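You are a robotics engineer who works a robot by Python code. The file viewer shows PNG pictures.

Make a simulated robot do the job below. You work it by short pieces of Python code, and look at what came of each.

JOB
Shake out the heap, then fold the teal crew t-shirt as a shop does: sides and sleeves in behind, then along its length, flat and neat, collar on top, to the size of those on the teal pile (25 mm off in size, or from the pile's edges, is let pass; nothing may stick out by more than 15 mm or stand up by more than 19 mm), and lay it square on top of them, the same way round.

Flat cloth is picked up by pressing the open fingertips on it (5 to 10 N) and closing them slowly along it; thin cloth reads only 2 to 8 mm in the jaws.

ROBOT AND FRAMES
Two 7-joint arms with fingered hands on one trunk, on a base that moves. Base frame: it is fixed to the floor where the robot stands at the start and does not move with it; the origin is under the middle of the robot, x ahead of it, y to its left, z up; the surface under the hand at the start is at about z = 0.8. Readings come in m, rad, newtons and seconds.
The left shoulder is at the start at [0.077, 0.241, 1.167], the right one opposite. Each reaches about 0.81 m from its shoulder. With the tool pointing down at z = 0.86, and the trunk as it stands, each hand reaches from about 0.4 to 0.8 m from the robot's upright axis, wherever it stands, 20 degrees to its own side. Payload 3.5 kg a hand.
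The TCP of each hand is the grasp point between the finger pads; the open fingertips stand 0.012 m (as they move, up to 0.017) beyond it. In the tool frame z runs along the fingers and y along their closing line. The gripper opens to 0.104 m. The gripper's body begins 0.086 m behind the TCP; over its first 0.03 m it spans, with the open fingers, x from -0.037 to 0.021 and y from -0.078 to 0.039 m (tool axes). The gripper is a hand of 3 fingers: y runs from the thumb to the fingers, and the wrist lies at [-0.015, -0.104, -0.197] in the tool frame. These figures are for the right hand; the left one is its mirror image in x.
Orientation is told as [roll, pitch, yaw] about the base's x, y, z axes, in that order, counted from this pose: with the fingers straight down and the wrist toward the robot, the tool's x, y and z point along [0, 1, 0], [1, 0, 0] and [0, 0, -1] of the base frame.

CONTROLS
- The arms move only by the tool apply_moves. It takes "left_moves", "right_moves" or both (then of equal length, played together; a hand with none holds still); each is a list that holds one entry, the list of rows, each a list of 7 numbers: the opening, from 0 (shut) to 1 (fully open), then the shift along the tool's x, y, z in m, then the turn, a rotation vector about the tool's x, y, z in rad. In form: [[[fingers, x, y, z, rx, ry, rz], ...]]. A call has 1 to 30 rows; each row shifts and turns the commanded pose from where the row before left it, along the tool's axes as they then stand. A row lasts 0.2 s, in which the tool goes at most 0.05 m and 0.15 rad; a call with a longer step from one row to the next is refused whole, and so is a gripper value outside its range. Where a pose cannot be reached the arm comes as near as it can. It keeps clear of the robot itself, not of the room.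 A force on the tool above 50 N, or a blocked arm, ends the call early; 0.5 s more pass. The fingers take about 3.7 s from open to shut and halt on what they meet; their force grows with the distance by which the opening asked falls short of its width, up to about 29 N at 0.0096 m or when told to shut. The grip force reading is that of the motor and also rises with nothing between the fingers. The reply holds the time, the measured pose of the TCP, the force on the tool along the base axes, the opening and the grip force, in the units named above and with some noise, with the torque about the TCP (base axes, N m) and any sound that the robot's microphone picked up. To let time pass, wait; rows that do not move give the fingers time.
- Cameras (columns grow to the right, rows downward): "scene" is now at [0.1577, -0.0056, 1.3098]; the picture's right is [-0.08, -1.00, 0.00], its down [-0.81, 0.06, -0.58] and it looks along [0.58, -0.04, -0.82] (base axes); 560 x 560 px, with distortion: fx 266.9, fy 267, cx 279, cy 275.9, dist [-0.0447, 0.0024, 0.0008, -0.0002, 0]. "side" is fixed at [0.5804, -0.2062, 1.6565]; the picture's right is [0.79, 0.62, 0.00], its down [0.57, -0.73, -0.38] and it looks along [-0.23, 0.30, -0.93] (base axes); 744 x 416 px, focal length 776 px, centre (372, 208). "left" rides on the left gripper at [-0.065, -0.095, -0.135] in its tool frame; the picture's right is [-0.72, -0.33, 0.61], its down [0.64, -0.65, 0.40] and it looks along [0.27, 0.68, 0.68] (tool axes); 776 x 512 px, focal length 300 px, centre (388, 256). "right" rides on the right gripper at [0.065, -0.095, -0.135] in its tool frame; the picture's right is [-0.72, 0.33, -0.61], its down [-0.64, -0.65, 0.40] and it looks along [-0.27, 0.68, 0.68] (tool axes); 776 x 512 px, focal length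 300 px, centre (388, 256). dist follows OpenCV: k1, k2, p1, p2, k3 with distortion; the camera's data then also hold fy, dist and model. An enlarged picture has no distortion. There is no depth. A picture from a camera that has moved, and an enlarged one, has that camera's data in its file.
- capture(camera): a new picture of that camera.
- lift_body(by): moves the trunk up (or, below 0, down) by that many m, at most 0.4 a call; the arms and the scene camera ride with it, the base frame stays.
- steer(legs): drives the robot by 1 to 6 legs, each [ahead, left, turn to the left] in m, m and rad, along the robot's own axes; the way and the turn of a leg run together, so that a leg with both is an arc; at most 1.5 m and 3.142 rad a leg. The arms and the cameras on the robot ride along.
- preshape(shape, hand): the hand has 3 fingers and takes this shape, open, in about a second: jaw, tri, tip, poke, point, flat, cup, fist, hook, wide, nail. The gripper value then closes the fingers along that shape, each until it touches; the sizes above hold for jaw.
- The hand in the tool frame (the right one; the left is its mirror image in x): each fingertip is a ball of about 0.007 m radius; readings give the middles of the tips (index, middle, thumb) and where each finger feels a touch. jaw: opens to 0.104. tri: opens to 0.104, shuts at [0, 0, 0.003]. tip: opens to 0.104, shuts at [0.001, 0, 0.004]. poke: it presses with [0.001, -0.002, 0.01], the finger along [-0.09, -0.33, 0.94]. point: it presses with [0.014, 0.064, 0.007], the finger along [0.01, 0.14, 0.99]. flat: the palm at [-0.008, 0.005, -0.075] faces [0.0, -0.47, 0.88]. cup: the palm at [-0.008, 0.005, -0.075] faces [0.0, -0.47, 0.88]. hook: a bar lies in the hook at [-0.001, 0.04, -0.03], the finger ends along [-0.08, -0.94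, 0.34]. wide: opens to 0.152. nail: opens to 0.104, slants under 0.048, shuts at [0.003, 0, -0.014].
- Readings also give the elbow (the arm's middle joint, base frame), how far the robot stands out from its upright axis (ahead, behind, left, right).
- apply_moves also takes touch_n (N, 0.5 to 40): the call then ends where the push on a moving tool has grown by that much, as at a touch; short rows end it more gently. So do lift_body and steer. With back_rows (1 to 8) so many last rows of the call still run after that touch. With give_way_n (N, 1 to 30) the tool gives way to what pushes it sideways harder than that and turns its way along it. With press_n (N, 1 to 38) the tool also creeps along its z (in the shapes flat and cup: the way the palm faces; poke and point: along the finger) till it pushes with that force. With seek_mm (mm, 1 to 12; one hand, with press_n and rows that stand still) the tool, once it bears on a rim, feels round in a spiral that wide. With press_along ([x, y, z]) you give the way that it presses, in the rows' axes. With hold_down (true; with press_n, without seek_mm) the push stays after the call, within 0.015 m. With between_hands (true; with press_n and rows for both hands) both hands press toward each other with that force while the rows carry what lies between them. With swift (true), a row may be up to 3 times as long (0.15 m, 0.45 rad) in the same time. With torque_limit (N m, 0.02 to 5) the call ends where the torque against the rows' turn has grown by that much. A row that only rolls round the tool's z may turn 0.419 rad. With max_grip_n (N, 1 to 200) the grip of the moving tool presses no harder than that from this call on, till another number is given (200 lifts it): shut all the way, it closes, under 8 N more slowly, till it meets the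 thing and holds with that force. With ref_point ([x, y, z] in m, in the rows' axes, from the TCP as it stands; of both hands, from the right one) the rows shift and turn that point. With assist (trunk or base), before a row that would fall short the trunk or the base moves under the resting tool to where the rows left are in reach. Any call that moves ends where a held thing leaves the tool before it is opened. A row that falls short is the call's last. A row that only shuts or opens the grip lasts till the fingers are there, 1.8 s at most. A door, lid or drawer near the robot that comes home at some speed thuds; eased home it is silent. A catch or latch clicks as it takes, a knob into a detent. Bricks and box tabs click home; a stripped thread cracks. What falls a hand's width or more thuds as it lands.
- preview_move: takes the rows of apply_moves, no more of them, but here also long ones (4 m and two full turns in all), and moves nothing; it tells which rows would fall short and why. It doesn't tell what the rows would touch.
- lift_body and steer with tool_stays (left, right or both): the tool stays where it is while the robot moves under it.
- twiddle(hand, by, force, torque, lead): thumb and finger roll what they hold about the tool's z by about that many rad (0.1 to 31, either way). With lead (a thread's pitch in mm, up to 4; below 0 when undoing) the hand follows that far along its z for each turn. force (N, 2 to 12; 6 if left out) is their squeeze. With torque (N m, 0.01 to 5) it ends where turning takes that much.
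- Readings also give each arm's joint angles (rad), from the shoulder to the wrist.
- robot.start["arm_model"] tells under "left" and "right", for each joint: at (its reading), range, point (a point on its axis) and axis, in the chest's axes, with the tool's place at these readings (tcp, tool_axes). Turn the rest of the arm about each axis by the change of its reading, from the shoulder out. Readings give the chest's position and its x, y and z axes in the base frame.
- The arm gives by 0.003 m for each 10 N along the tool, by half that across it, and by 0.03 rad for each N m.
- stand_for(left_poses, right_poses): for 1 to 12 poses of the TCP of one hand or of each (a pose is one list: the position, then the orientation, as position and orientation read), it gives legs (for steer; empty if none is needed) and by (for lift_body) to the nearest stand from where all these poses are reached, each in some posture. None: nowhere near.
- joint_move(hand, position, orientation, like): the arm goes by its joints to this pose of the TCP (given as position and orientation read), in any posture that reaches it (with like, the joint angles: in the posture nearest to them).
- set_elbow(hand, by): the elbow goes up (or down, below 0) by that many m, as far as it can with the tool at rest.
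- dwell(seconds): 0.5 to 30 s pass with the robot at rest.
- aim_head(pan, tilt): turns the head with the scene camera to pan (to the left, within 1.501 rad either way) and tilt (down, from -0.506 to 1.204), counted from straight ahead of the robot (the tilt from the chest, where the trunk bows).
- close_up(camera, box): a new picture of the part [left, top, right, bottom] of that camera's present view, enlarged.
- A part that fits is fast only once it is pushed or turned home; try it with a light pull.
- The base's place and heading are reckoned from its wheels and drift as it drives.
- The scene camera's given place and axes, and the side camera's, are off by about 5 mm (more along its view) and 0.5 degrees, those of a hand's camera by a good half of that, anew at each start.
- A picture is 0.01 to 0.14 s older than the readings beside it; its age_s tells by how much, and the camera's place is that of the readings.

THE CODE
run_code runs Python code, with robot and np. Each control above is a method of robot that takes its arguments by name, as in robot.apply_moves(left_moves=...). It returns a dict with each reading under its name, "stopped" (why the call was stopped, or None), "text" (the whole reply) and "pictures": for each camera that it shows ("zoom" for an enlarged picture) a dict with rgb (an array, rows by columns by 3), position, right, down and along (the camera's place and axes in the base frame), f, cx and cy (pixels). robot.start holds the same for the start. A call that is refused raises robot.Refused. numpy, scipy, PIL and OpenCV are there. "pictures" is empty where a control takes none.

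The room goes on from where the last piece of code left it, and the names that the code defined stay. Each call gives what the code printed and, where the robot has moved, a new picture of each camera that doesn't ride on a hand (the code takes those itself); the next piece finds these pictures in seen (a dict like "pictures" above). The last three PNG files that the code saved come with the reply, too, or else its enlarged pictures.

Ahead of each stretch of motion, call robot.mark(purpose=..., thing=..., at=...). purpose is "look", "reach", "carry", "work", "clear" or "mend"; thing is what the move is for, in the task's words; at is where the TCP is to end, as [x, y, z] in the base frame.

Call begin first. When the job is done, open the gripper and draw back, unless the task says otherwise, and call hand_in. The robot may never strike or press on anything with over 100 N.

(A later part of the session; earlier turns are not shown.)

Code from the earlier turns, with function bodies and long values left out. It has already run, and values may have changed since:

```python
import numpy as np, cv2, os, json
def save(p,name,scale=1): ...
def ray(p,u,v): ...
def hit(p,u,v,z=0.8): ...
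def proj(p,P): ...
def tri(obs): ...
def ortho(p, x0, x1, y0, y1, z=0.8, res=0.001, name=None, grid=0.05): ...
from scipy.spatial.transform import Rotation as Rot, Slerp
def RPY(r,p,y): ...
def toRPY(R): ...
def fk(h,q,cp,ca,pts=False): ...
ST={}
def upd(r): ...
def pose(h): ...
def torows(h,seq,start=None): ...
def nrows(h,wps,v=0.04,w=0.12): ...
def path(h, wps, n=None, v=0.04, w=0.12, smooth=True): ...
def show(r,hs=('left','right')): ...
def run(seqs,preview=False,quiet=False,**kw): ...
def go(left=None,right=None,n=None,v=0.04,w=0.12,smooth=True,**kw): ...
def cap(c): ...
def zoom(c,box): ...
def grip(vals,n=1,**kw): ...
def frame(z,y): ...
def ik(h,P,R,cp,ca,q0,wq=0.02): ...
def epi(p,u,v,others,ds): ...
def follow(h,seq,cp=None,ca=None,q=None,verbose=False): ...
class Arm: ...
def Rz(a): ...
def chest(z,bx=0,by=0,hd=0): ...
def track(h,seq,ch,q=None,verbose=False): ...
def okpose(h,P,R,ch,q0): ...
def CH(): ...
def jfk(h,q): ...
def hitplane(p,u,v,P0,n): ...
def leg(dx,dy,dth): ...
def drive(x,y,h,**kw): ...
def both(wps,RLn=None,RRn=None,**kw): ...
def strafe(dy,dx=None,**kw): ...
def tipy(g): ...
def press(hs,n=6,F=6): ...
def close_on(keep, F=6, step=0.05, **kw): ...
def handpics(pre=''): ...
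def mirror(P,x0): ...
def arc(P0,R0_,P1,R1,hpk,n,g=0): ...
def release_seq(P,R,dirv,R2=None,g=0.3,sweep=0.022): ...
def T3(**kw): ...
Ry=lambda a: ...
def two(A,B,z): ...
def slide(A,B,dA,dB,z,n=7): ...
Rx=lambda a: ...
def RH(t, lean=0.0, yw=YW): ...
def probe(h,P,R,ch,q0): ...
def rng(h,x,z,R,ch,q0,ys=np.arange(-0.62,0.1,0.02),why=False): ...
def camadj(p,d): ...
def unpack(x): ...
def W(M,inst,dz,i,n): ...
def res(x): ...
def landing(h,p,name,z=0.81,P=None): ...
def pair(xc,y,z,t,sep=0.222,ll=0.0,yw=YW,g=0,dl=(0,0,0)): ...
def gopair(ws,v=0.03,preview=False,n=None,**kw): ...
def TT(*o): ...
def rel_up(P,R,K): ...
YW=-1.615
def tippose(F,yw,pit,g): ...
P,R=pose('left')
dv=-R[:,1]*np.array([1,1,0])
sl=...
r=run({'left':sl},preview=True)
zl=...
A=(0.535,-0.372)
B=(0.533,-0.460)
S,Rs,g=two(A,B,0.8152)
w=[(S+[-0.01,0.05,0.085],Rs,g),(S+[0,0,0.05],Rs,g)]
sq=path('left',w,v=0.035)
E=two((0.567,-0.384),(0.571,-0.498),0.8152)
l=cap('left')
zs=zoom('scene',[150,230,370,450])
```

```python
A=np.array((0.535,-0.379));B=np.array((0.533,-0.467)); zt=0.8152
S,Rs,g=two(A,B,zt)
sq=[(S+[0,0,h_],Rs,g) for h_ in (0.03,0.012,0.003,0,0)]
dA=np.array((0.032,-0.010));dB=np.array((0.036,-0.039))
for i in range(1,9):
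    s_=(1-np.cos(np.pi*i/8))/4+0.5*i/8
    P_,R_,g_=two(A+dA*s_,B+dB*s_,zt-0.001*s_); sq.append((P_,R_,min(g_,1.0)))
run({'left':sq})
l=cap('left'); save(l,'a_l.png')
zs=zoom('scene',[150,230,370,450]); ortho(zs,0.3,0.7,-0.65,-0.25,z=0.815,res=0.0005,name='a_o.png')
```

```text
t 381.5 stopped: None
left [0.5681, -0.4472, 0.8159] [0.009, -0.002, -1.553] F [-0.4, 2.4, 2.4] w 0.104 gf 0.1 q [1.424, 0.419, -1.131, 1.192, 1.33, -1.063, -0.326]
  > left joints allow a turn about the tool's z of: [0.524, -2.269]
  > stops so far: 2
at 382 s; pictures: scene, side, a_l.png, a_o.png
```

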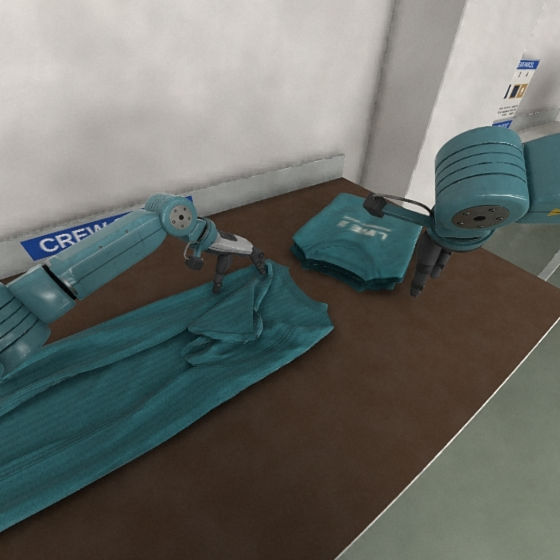

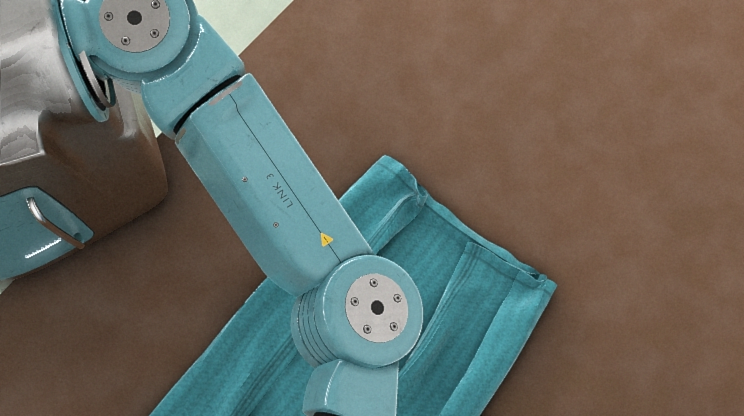

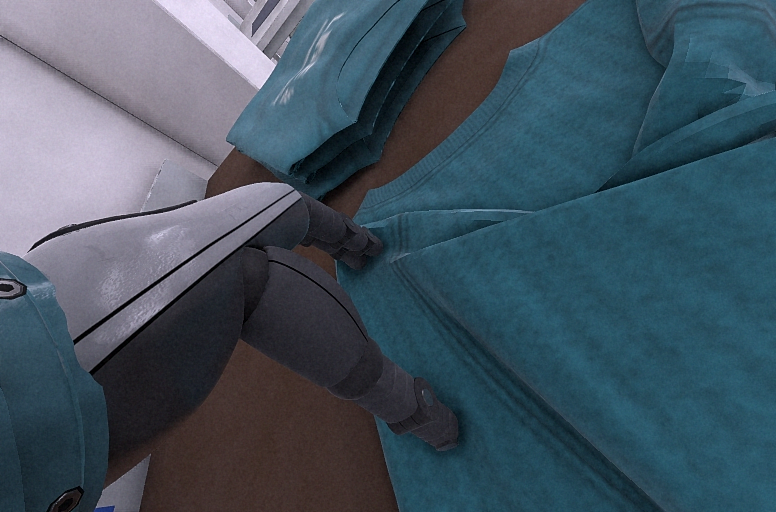

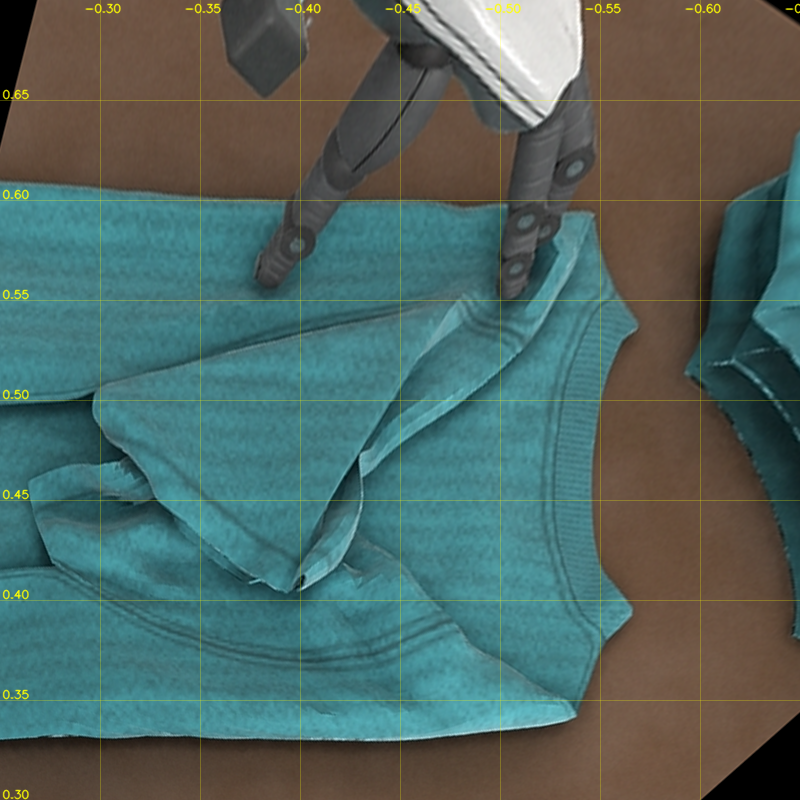

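```python
P,R=pose('left')
sq=[(P+[0.016*s_,0,-0.0005],R,1.0) for s_ in (0.25,0.55,0.85,1.0)]
E=sq[-1][0]
sq+=[(E+[0,0,0.012],R,1.0),(E+[-0.002,0.005,0.04],R,0.95),(E+[-0.01,0.03,0.07],R,0.88),(E+[-0.02,0.07,0.095],R,0.8),(E+[-0.03,0.115,0.11],R,0.75)]
run({'left':sq})
l=cap('left'); zl=zoom('left',[330,0,776,400]); save(zl,'a_zl.png',1.5)
zs=zoom('scene',[150,230,370,450]); ortho(zs,0.3,0.7,-0.65,-0.25,z=0.815,res=0.0005,name='a_o.png'); save(zs,'a_zs.png',1.5)
```

```text
t 383.8 stopped: None
left [0.5543, -0.3327, 0.9237] [0.012, 0.0, -1.552] F [0.8, 0.2, 0.2] w 0.0781 gf 0.1 q [1.494, 0.805, -1.018, 1.686, 1.477, -1.271, -0.169]
  > left joints allow a turn about the tool's z of: [1.571, -3.491]
  > stops so far: 2
at 384 s; pictures: scene, side, a_zl.png, a_o.png, a_zs.png
```

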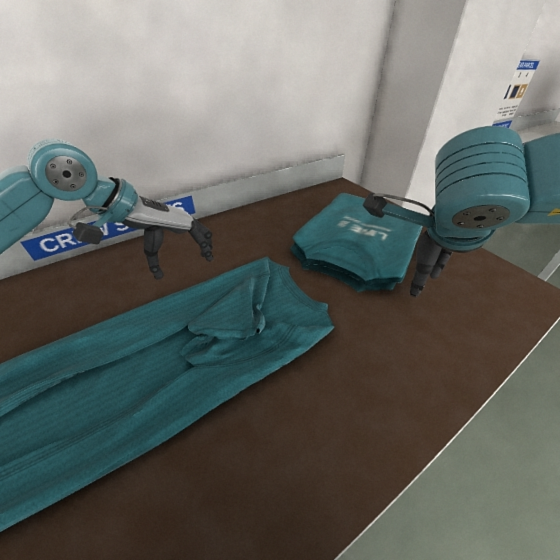

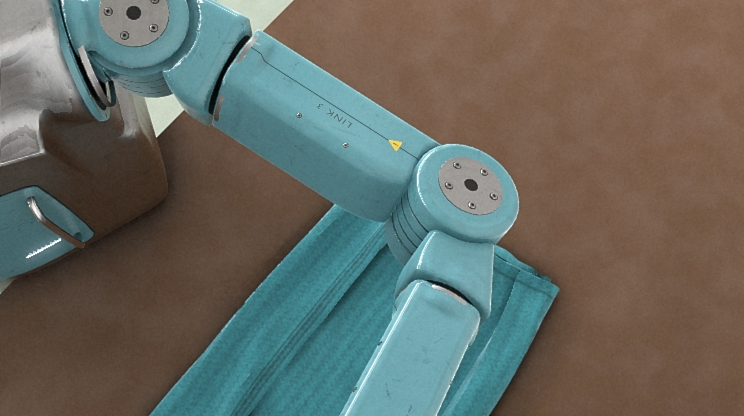

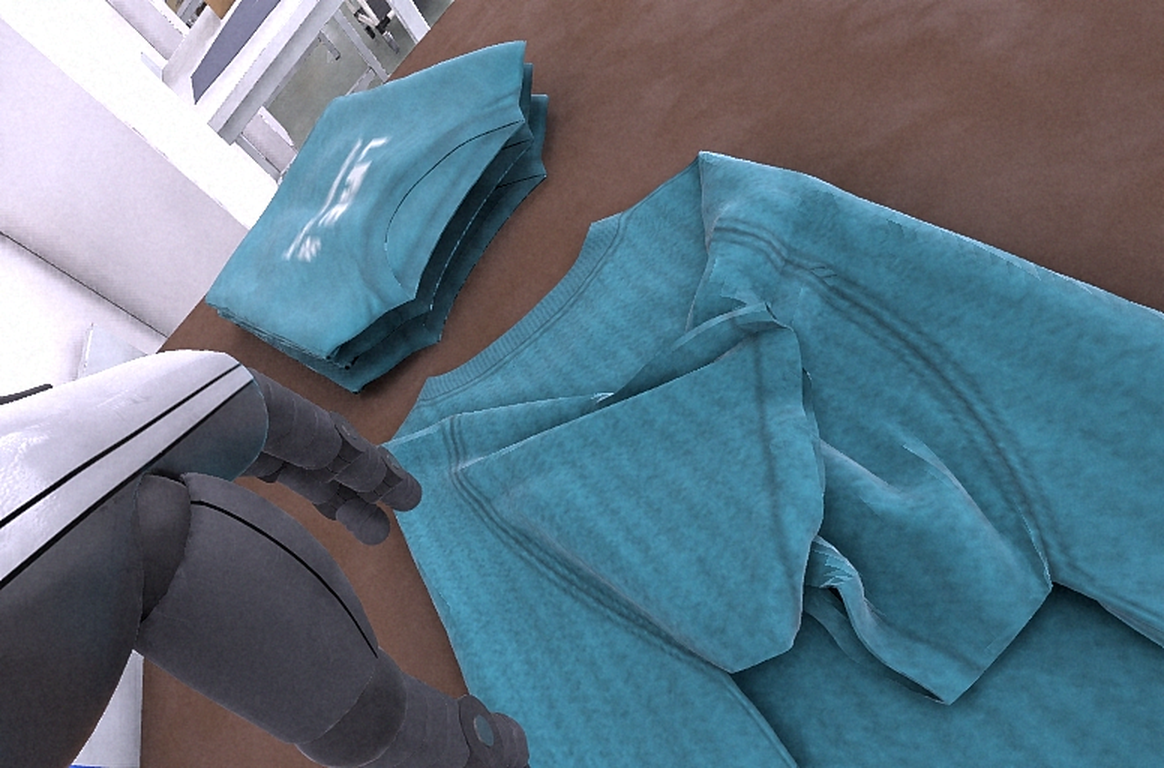

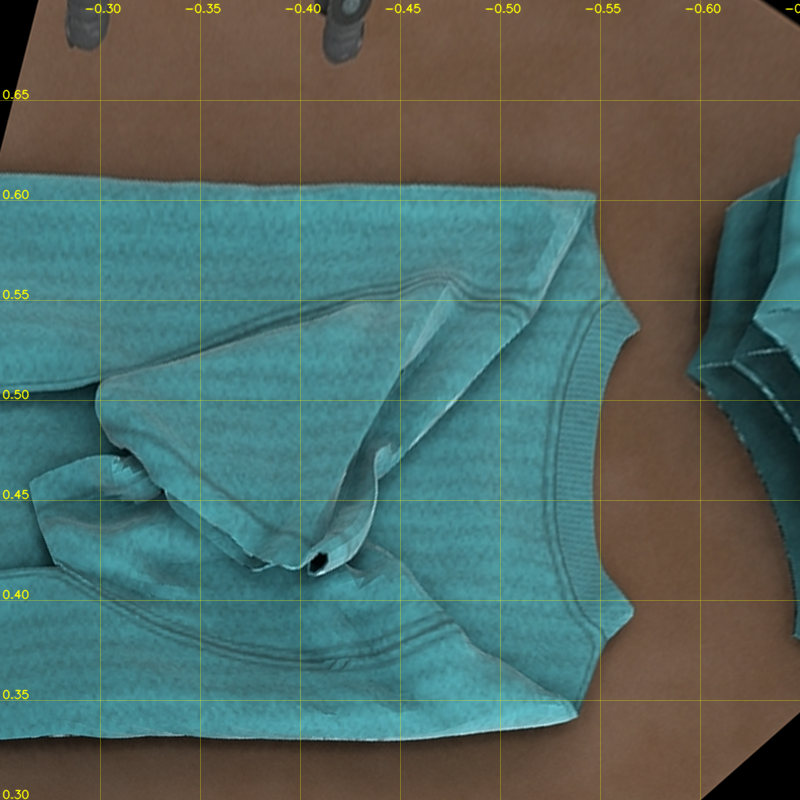

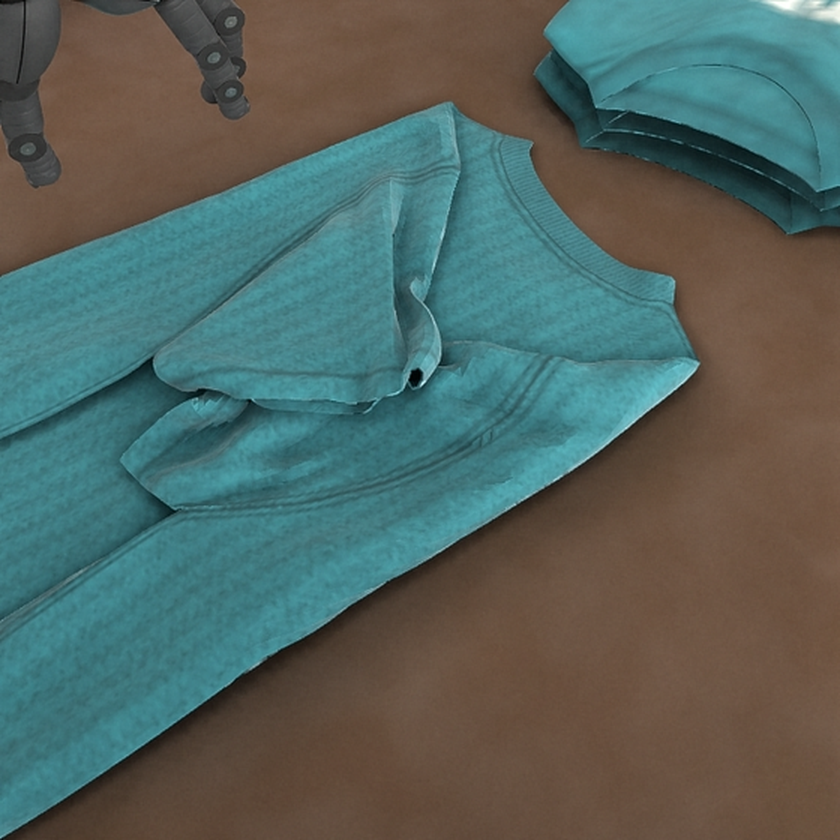

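```python
print('cuff top tip',TT((zl,1.5,768,305),(zs,1.5,420,385)))
print('ridge near cuff',TT((zl,1.5,785,326),(zs,1.5,403,368)))
print('ridge start',TT((zl,1.5,462,468),(zs,1.5,394,182)))
print('kink',TT((zl,1.5,606,397),(zs,1.5,412,284)))
print('far armpit',TT((zl,1.5,732,671),(zs,1.5,154,358)))
print('near cuff low',TT((zl,1.5,948,704),(zs,1.5,121,460)))
print('near armpit',TT((zl,1.5,1053,584),(zs,1.5,176,511)))
print('seam top',TT((zl,1.5,452,418),(zs,1.5,457,172)))
print('near seam top',TT((zl,1.5,715,225),(zs,1.5,545,357)))
print('near neck',TT((zl,1.5,592,223),(zs,1.5,674,278)))
print('near cuff bunch',TT((zl,1.5,818,536),(zs,1.5,200,398)))
# ridge line height: intersect the scene ray with the plane through the left camera and the ridge's image line
o,d1=ray(zl,462/1.5,468/1.5);o,d2=ray(zl,765/1.5,335/1.5);n_=np.cross(d1,d2)
for u,v in [(393,240),(394,300),(400,345)]:
    o2,d=ray(zs,u/1.5,v/1.5);print((o2+d*((o-o2)@n_)/(d@n_)).round(3))
```

```text
cuff top tip (array([ 0.4022, -0.4046,  0.8351]), array([0.0026, 0.0026]))
ridge near cuff (array([ 0.4084, -0.395 ,  0.8401]), array([0.0038, 0.0038]))
ridge start (array([ 0.5602, -0.4777,  0.8091]), array([0.0006, 0.0006]))
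kink (array([ 0.4726, -0.4396,  0.8182]), array([0.0005, 0.0005]))
far armpit (array([ 0.5069, -0.3012,  0.8165]), array([0.0012, 0.0012]))
near cuff low (array([ 0.4626, -0.2649,  0.8084]), array([0.0002, 0.0002]))
near armpit (array([ 0.4185, -0.2776,  0.8128]), array([0.0001, 0.0001]))
seam top (array([ 0.5491, -0.5188,  0.8066]), array([0.0019, 0.0019]))
near seam top (array([ 0.3828, -0.467 ,  0.8306]), array([0.0013, 0.0013]))
near neck (array([ 0.4028, -0.5777,  0.8   ]), array([0.0002, 0.0002]))
near cuff bunch (array([ 0.4551, -0.3131,  0.8376]), array([0.0046, 0.0046]))
[ 0.506 -0.446  0.821]
[ 0.46  -0.421  0.829]
[ 0.431 -0.408  0.83 ]
at 384 s; pictures: none, as the robot has not moved
```

```python
S,Rs,g=two((0.458,-0.322),(0.422,-0.405),0.828); print(toRPY(Rs),g)
robot.mark(purpose='work',thing='cuffs of the teal t-shirt (pat flat)',at=[float(x) for x in S])
sq=path('left',[(S+[0.01,0,0.06],Rs,g),(S+[0,0,0.025],Rs,g)],v=0.03)+[(S+[0,0,0.01],Rs,g),(S,Rs,g)]
print(track('left',sq,CH()))
run({'left':sq})
press(['left'],n=7,F=10)
P,R=pose('left')
tl=(np.array([0.562,-0.43,0.925]),RH(0,0,YW),0.45)
go(left=[(P+[0,0,0.035],R,g),(P+[0.05,-0.02,0.085],RH(0,0,-1.8),0.6),tl],v=0.035)
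l=cap('left'); zl=zoom('left',[330,100,776,512]); save(zl,'a_zl.png',1.5)
zs=zoom('scene',[150,230,370,450]); save(zs,'a_zs.png',1.5)
```

```text
[ 0.    0.   -1.98] 0.7352979790910422
(array([ 1.342 ,  0.7063, -1.1663,  1.8174,  1.4922, -1.1346, -0.4038]), np.float64(3.580117593709731e-05), np.float64(0.6958735582366085))
t 385.8 stopped: None
left [0.4394, -0.363, 0.829] [-0.003, -0.005, -1.978] F [0.5, 0.8, 1.1] w 0.077 gf 0.0 q [1.311, 0.698, -1.119, 1.822, 1.478, -1.162, -0.403]
  > left joints allow a turn about the tool's z of: [2.793, -3.491]
  > stops so far: 2
t 387.7 stopped: None
left [0.4392, -0.3639, 0.8181] [0.0, -0.009, -1.976] F [0.4, 2.0, 8.5] w 0.0759 gf 0.0 q [1.288, 0.695, -1.126, 1.812, 1.461, -1.141, -0.417]
  > left_mean force: [0.37, 1.25, 4.03]
  > right_mean force: [0.03, -0.12, -0.59]
  > left joints allow a turn about the tool's z of: [2.793, -2.967]
  > stops so far: 2
t 389.4 stopped: None
left [0.5619, -0.4298, 0.9207] [-0.007, 0.009, -1.625] F [0.3, 1.4, 0.3] w 0.0451 gf 0.1 q [1.58, 0.461, -1.049, 1.271, 1.443, -1.293, -0.319]
  > left joints allow a turn about the tool's z of: [0.698, -2.618]
  > stops so far: 2
at 389 s; pictures: scene, side, a_zl.png, a_zs.png
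```

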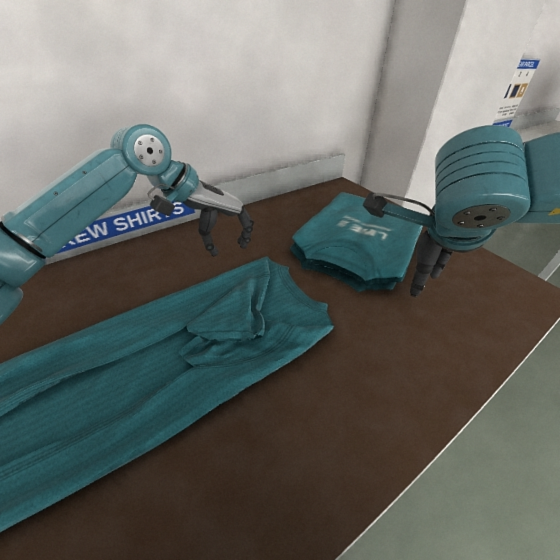

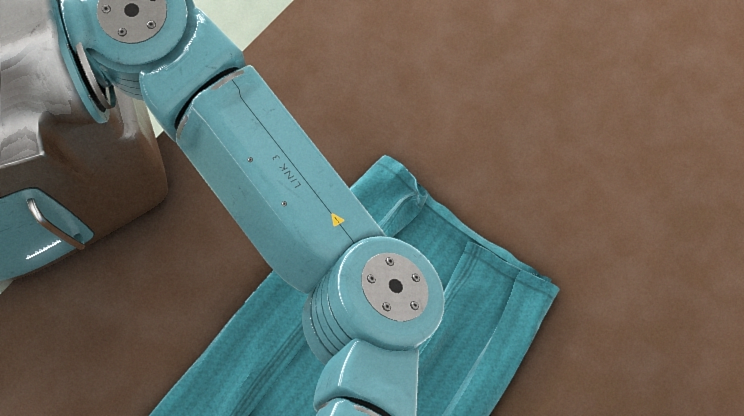

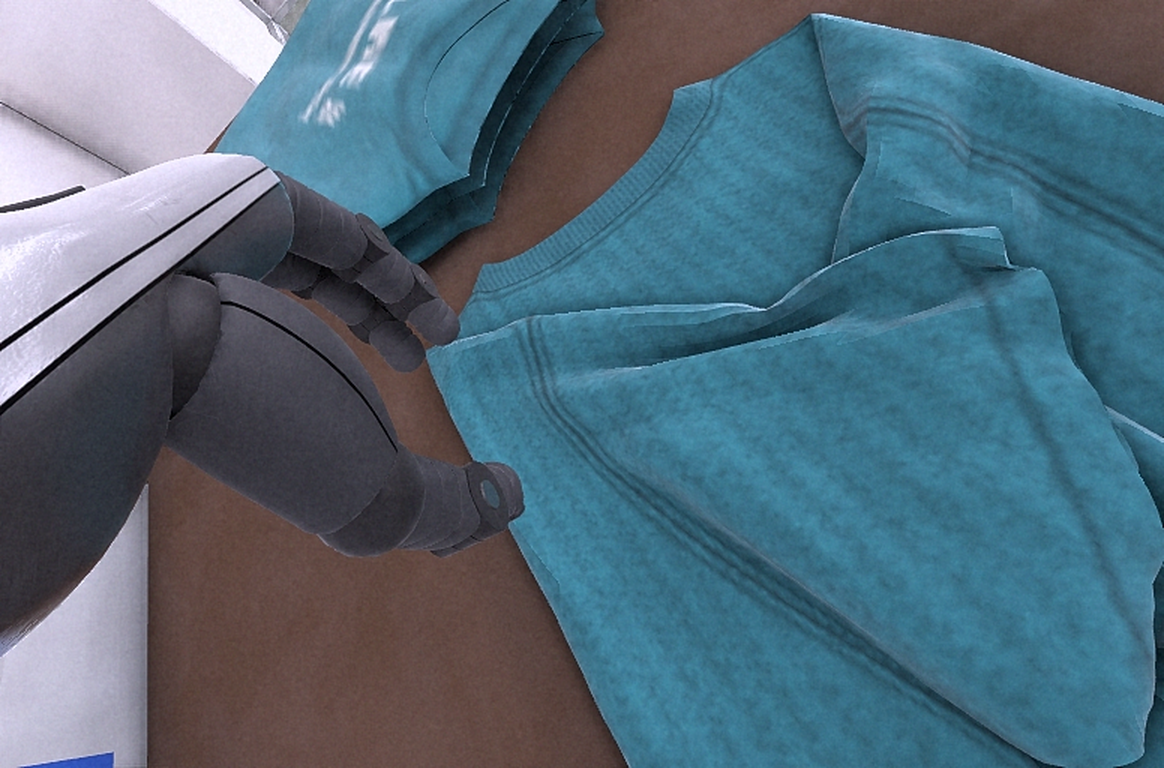

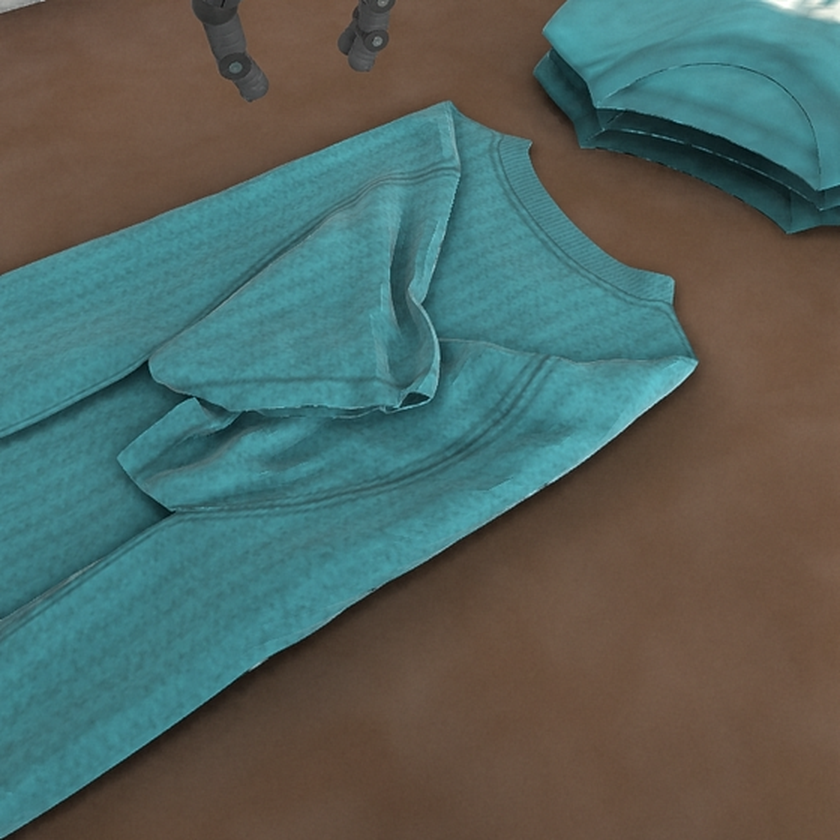

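```python
yb=ST['robot x, y, heading'][1]
robot.mark(purpose='reach',thing='hem of the teal t-shirt',at=[0.572,0.10,0.925])
r=go(left=[([0.572,yb-0.235,0.925],RH(0,0,YW),0.45)],right=[([0.378,yb-0.225,0.925],RH(0,0,YW),0.45)],v=0.04,preview=True)
if 'every row' in r['text']:
    go(left=[([0.572,yb-0.235,0.925],RH(0,0,YW),0.45)],right=[([0.378,yb-0.225,0.925],RH(0,0,YW),0.45)],v=0.04)
    strafe(0.34-yb)
    l=cap('left'); r_=cap('right'); landing('left',l,'a_l.png',0.807);landing('right',r_,'a_r.png',0.807)
    s=cap('side'); ortho(s,0.25,0.75,-0.42,0.42,z=0.808,name='a_o3.png')
```

```text
preview 7 rows: every row is in reach
left fingertips at the last pose, as now bent (base frame): [[0.565, -0.42, 0.921], [0.582, -0.423, 0.921], [0.572, -0.364, 0.923]]
right fingertips at the last pose, as now bent (base frame): [[0.383, -0.411, 0.921], [0.366, -0.41, 0.921], [0.378, -0.35, 0.922]]
t 391.3 stopped: None
left [0.5723, -0.3907, 0.9248] [0.003, 0.002, -1.616] F [0.5, 1.1, 0.4] w 0.0462 gf 0.0 q [1.564, 0.59, -1.045, 1.386, 1.484, -1.292, -0.319]
right [0.3781, -0.3797, 0.925] [0.0, -0.003, -1.616] F [-0.6, -0.4, 0.3] w 0.0462 gf 0.0 q [2.112, -0.206, -1.754, 1.482, -1.559, 1.932, -0.524]
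  > left joints allow a turn about the tool's z of: [0.873, -1.047]
  > right joints allow a turn about the tool's z of: [4.538, -2.269]
  > stops so far: 2
t 394.5 stopped: None
left [0.5655, 0.1018, 0.925] [0.003, 0.003, -1.616] F [0.3, 1.1, 0.4] w 0.0462 gf 0.1 q [1.564, 0.588, -1.045, 1.384, 1.484, -1.292, -0.319]
right [0.3708, 0.1123, 0.9253] [0.003, 0.0, -1.613] F [-0.4, 0.8, -0.2] w 0.0462 gf 0.0 q [2.114, -0.201, -1.752, 1.492, -1.56, 1.93, -0.52]
  > stops so far: 2
base [-0.0355, 0.3409, -0.599]
at 395 s; pictures: scene, side, a_l.png, a_r.png, a_o3.png
```

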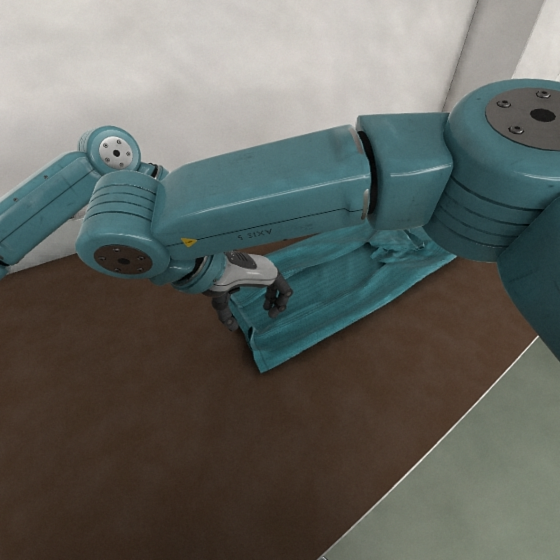

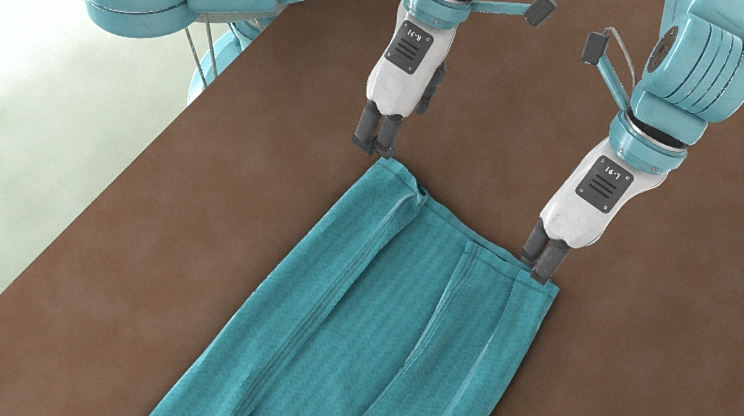

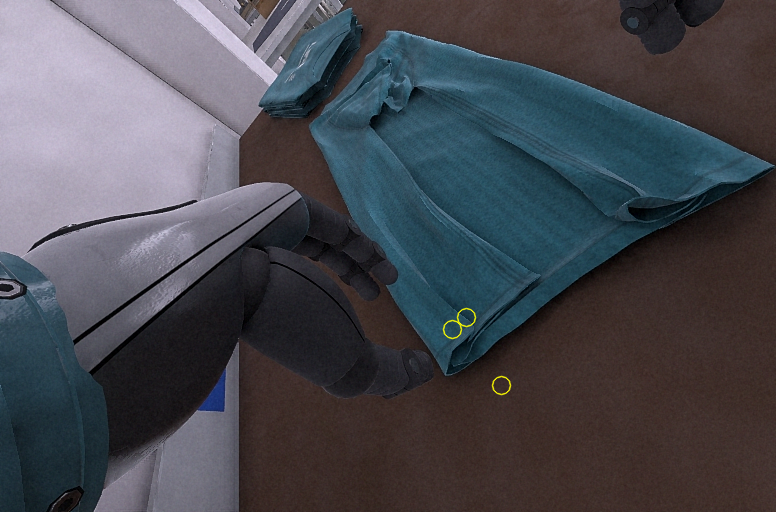

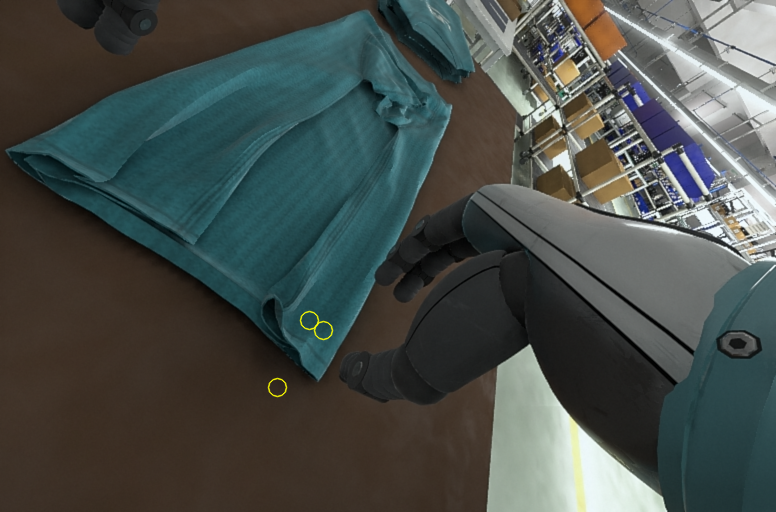

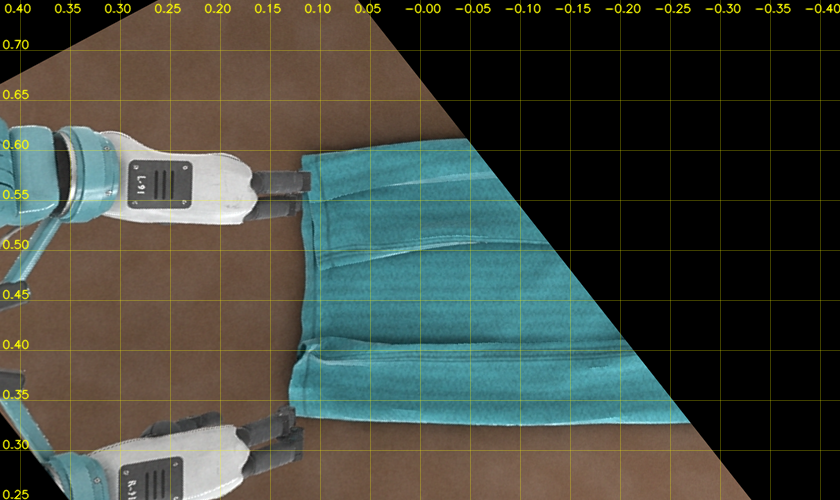

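```python
zl=zoom('left',[420,140,776,400]); save(zl,'a_zl.png',1.4)
zr=zoom('right',[0,130,360,400]); save(zr,'a_zr.png',1.4)
zs=zoom('scene',[205,280,305,380]); save(zs,'a_zs.png',1.4)
print(hit(l,446,376,0.806).round(3),hit(l,775,165,0.806).round(3),hit(r_,318,381,0.806).round(3),hit(r_,6,151,0.806).round(3))
```

```text
[0.604 0.101 0.806] [0.343 0.121 0.806] [0.343 0.123 0.806] [0.604 0.102 0.806]
at 395 s; pictures: a_zl.png, a_zr.png, a_zs.png
```

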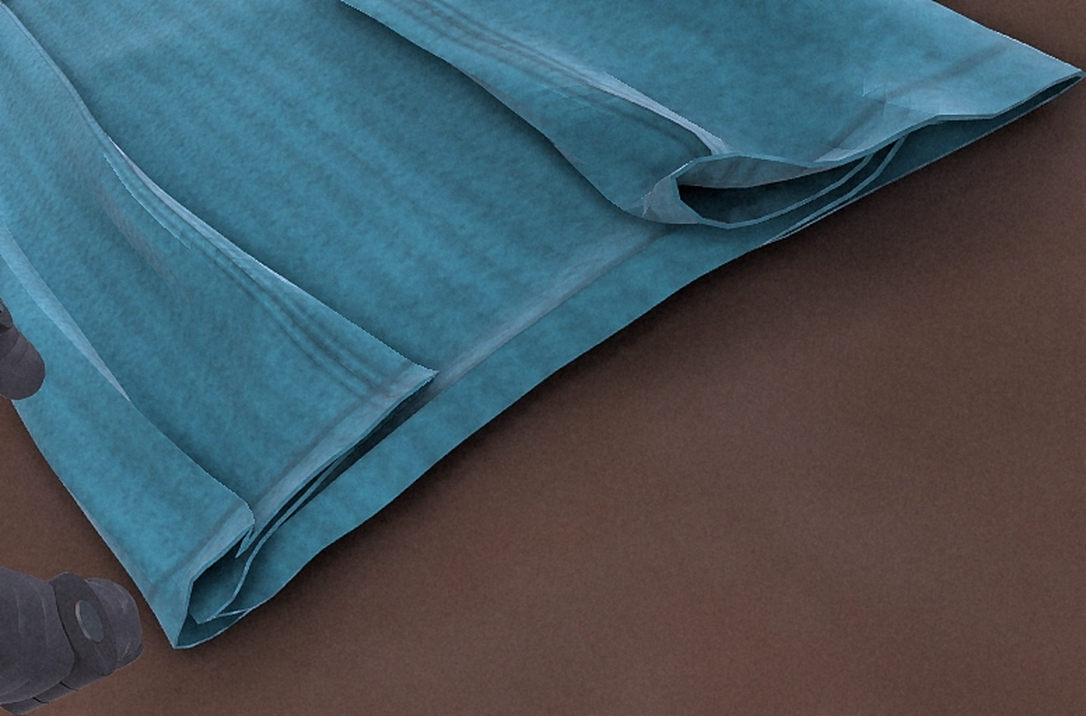

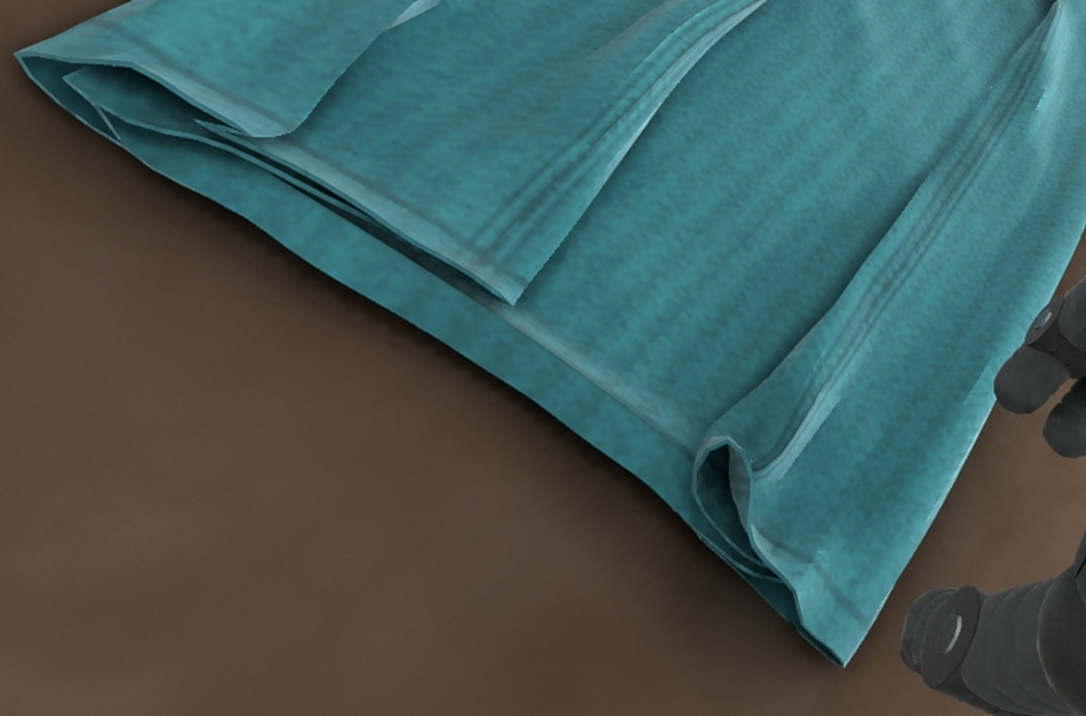

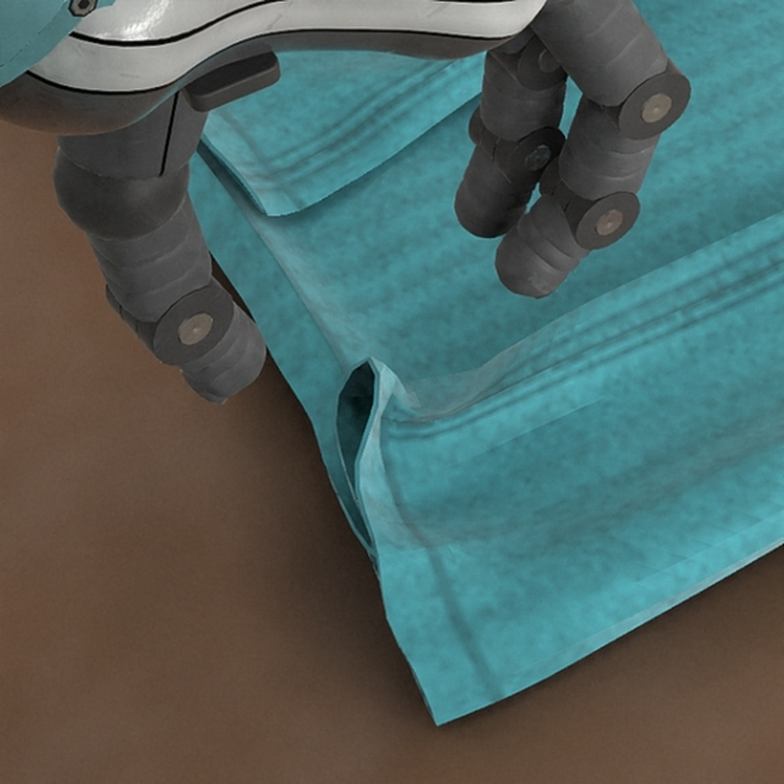

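```python
YW=-1.63
go(left=[([0.568,0.101,0.86],RH(0.05,0,YW),0.45),([0.568,0.100,0.822],RH(0.05,0,YW),0.45)],right=[([0.376,0.116,0.86],RH(0.05,0,YW),0.45),([0.376,0.116,0.822],RH(0.05,0,YW),0.45)],v=0.02)
press(['left','right'],n=6,F=6)
robot.mark(purpose='work',thing='hem of the teal t-shirt (pinch)',at=[0.567,0.077,0.815])
close_on({'left':1,'right':1})
l=cap('left'); save(l,'a_l.png'); r_=cap('right'); save(r_,'a_r.png')
```

```text
t 396.8 stopped: None
left [0.5677, 0.1, 0.8214] [0.002, -0.047, -1.634] F [0.3, 0.9, 0.3] w 0.0462 gf 0.1 q [1.358, 0.6, -1.065, 1.36, 1.443, -1.077, -0.456]
right [0.3761, 0.115, 0.8218] [-0.002, -0.049, -1.63] F [-0.5, 0.8, -0.1] w 0.0462 gf 0.1 q [1.754, -0.253, -1.768, 1.396, -1.902, 2.005, -0.492]
  > left joints allow a turn about the tool's z of: [0.873, -1.047]
  > right joints allow a turn about the tool's z of: [0.698, -2.269]
  > stops so far: 2
t 398.5 stopped: None
left [0.5678, 0.0989, 0.8147] [0.003, -0.054, -1.632] F [1.1, 2.5, 5.6] w 0.0459 gf 0.1 q [1.342, 0.595, -1.063, 1.347, 1.44, -1.059, -0.469]
right [0.3761, 0.1148, 0.8136] [0.0, -0.052, -1.63] F [0.7, 0.6, 6.9] w 0.0466 gf 0.1 q [1.74, -0.258, -1.787, 1.386, -1.915, 1.991, -0.49]
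  > left_mean force: [0.75, 1.47, 2.72]
  > right_mean force: [0.06, 0.61, 2.4]
  > right_touch: [-, -, [0.0033, -0.0346, 0.0125]]
  > left joints allow a turn about the tool's z of: [0.873, -1.222]
  > right joints allow a turn about the tool's z of: [0.698, -2.269]
  > stops so far: 2
t 401.2 stopped: None
left [0.5656, 0.0756, 0.8137] [0.002, -0.049, -1.635] F [-1.6, 3.2, 6.1] w 0.0107 gf 29.7 q [1.367, 0.518, -1.073, 1.267, 1.422, -1.061, -0.473]
right [0.3746, 0.092, 0.8142] [0.0, -0.049, -1.628] F [0.1, -0.7, 4.4] w 0.0081 gf 29.4 q [1.754, -0.19, -1.792, 1.436, -1.92, 1.974, -0.508]
  > left_mean force: [-1.38, 3.74, 6.12]
  > right_mean force: [0.47, 0.29, 6.47]
  > left joints allow a turn about the tool's z of: [0.698, -1.047]
  > right joints allow a turn about the tool's z of: [3.665, -2.269]
  > stops so far: 2
at 402 s; pictures: scene, side, a_l.png, a_r.png
```

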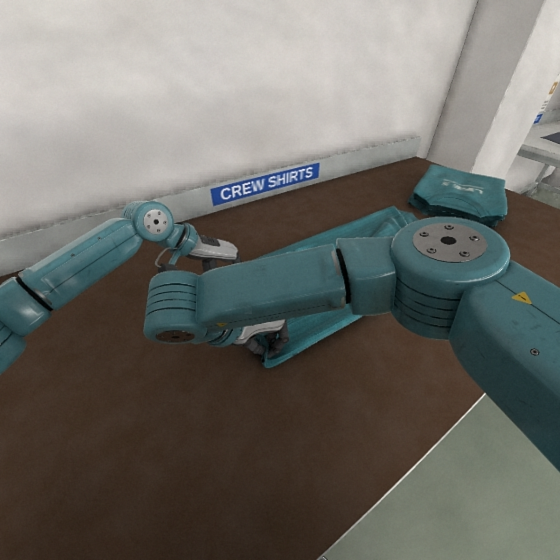

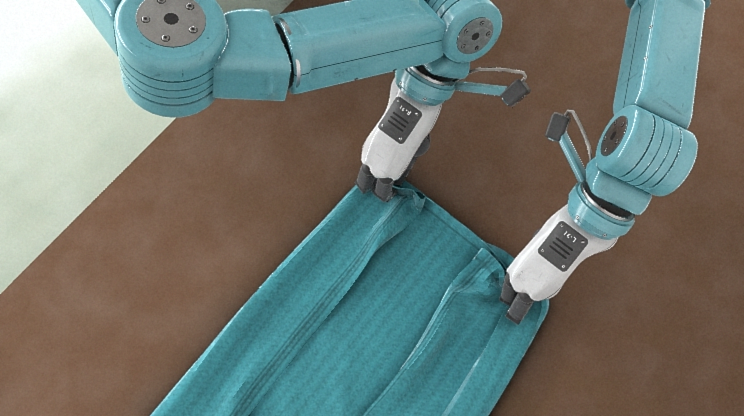

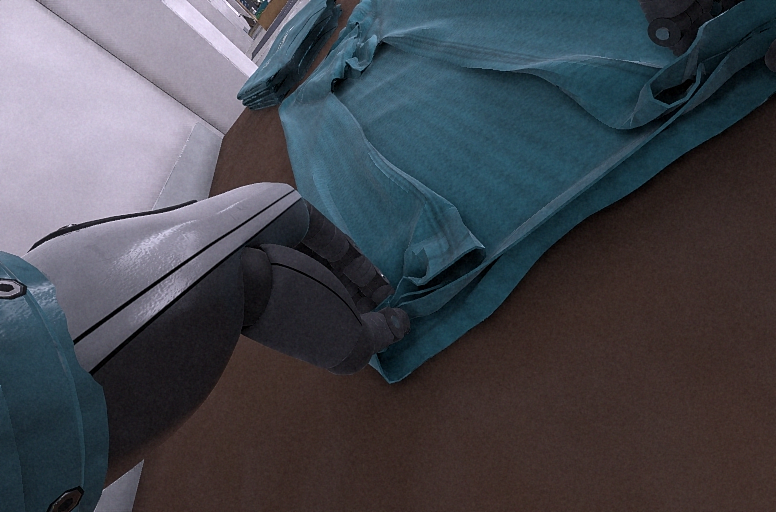

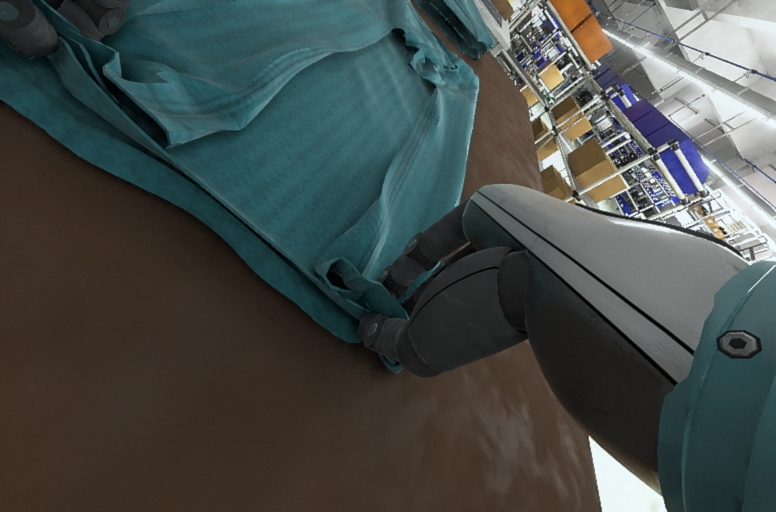

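```python
PL,RL=pose('left');PR,RR=pose('right'); SEP=float(np.linalg.norm((PL-PR)[:2]))+0.002; print(SEP)
def pr(xc,y,z,t,ll=0.0,g=0,dy=-0.008):
    return pair(xc,y,z,t,sep=SEP,ll=ll,yw=YW,g=g)
ws=[pr(0.470,0.090,0.85,0.02),pr(0.471,0.097,0.93,-0.1),pr(0.471,0.095,1.02,-0.25,ll=0.04)]
r=gopair(ws,preview=True,v=0.028)
if 'every row' in r['text']:
    robot.mark(purpose='work',thing='teal t-shirt (fold along its length)',at=[0.567,0.09,1.02])
    gopair(ws,v=0.028)
    c=cap('scene'); l=cap('left'); save(l,'a_l.png'); r_=cap('right'); save(r_,'a_r.png')
    ortho(c,0.25,0.75,-0.65,0.2,z=0.808,name='a_o2.png')
```

```text
0.19370279079867356
left (array([ 1.9386,  0.3419, -1.2358,  0.991 ,  1.5791, -1.5727, -0.3779]), np.float64(0.0001410087935929076), np.float64(0.43441220296172767))
right (array([ 2.442 , -0.0579, -1.8216,  1.4281, -1.1663,  1.7128, -0.7574]), np.float64(3.490858464872364e-05), np.float64(0.294317236470524))
preview 8 rows: every row is in reach
left fingertips at the last pose, as now bent (base frame): [[0.568, 0.08, 1.013], [0.58, 0.082, 1.014], [0.569, 0.094, 1.018]]
right fingertips at the last pose, as now bent (base frame): [[0.378, 0.094, 1.014], [0.361, 0.101, 1.015], [0.375, 0.108, 1.018]]
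t 403.8 stopped: None
left [0.5688, 0.0894, 1.0177] [0.037, 0.251, -1.63] F [0.0, 0.5, -0.3] w 0.0044 gf 29.5 q [1.88, 0.319, -1.101, 0.991, 1.466, -1.639, -0.38]
right [0.3747, 0.1002, 1.0176] [0.0, 0.248, -1.635] F [-0.2, 0.2, -1.1] w 0.0 gf 28.9 q [2.267, -0.033, -1.614, 1.433, -1.358, 1.894, -0.689]
  > left joints allow a turn about the tool's z of: [0.349, -0.873]
  > right joints allow a turn about the tool's z of: [1.047, -2.269]
  > stops so far: 2
at 404 s; pictures: scene, side, a_l.png, a_r.png, a_o2.png
```

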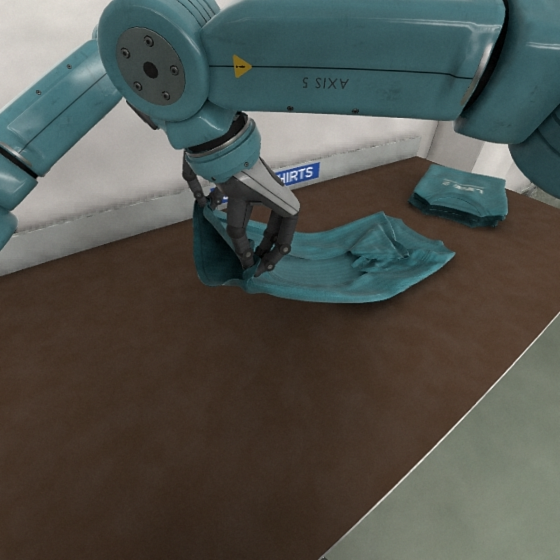

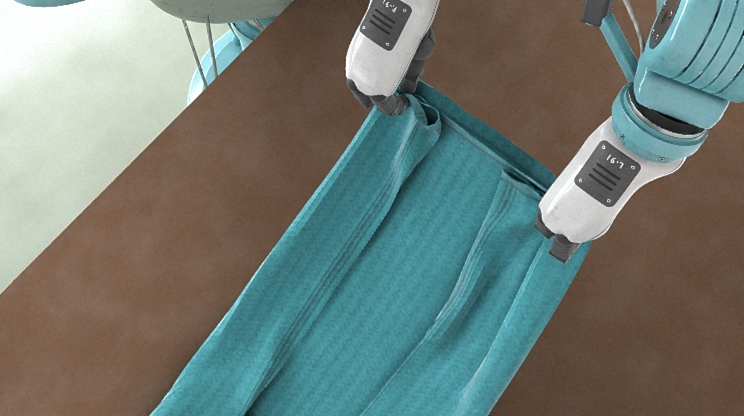

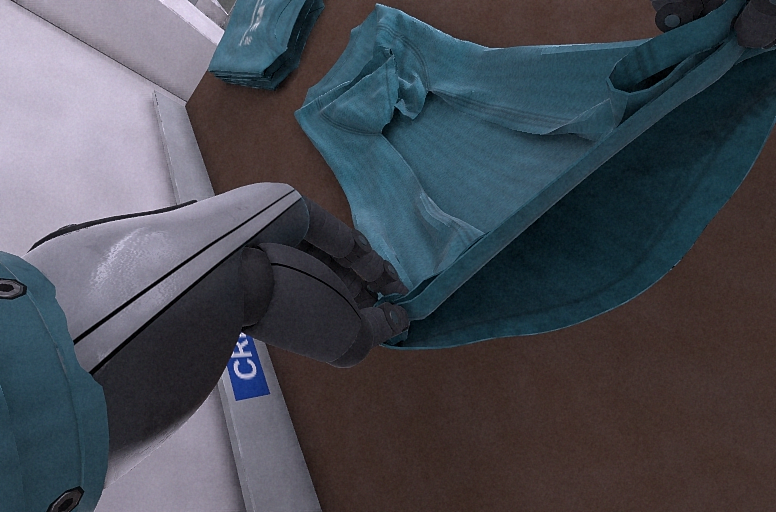

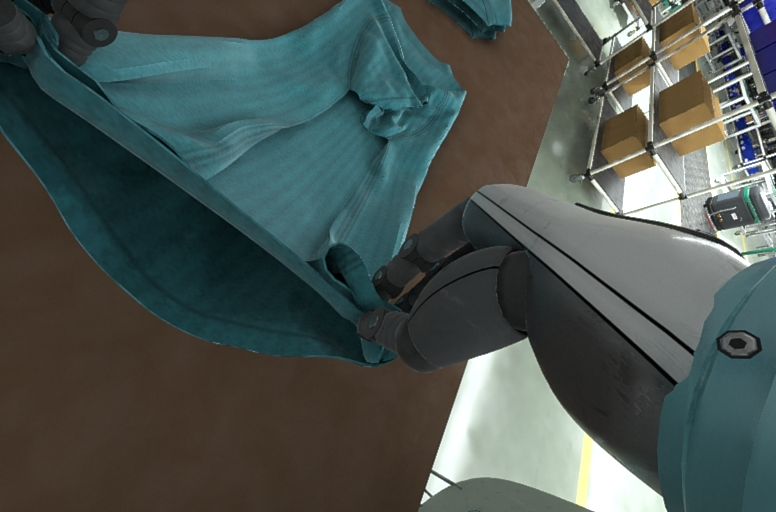

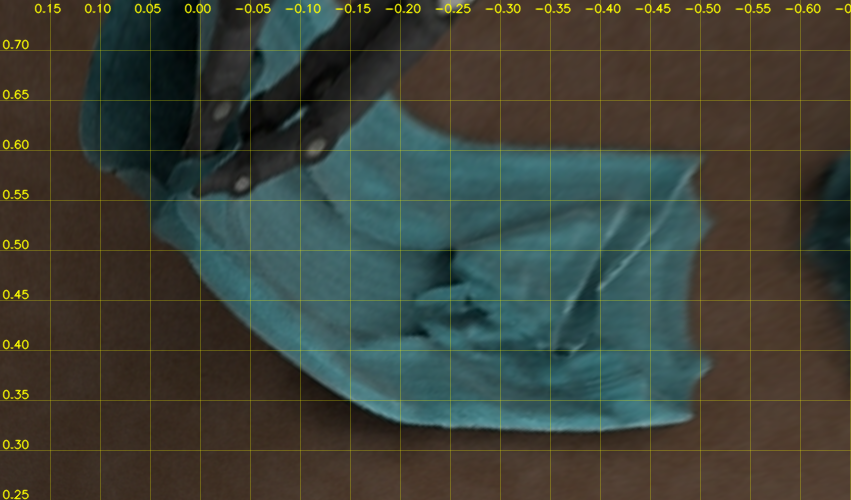

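```python
strafe(-0.455,dx=0.0)
c=cap('scene'); l=cap('left'); save(l,'a_l.png'); r_=cap('right'); save(r_,'a_r.png')
ortho(c,0.25,0.75,-0.65,0.2,z=0.808,name='a_o2.png')
```

```text
t 407.3 stopped: None
left [0.5666, -0.3575, 1.0172] [0.037, 0.251, -1.63] F [0.1, 1.2, -0.3] w 0.0044 gf 29.4 q [1.878, 0.321, -1.101, 0.991, 1.466, -1.637, -0.38]
right [0.3722, -0.3467, 1.0171] [-0.002, 0.248, -1.637] F [-0.2, 0.4, -0.2] w 0.0 gf 28.5 q [2.265, -0.033, -1.614, 1.433, -1.358, 1.892, -0.689]
  > stops so far: 2
base [-0.0399, -0.1123, -0.601]
at 408 s; pictures: scene, side, a_l.png, a_r.png, a_o2.png
```

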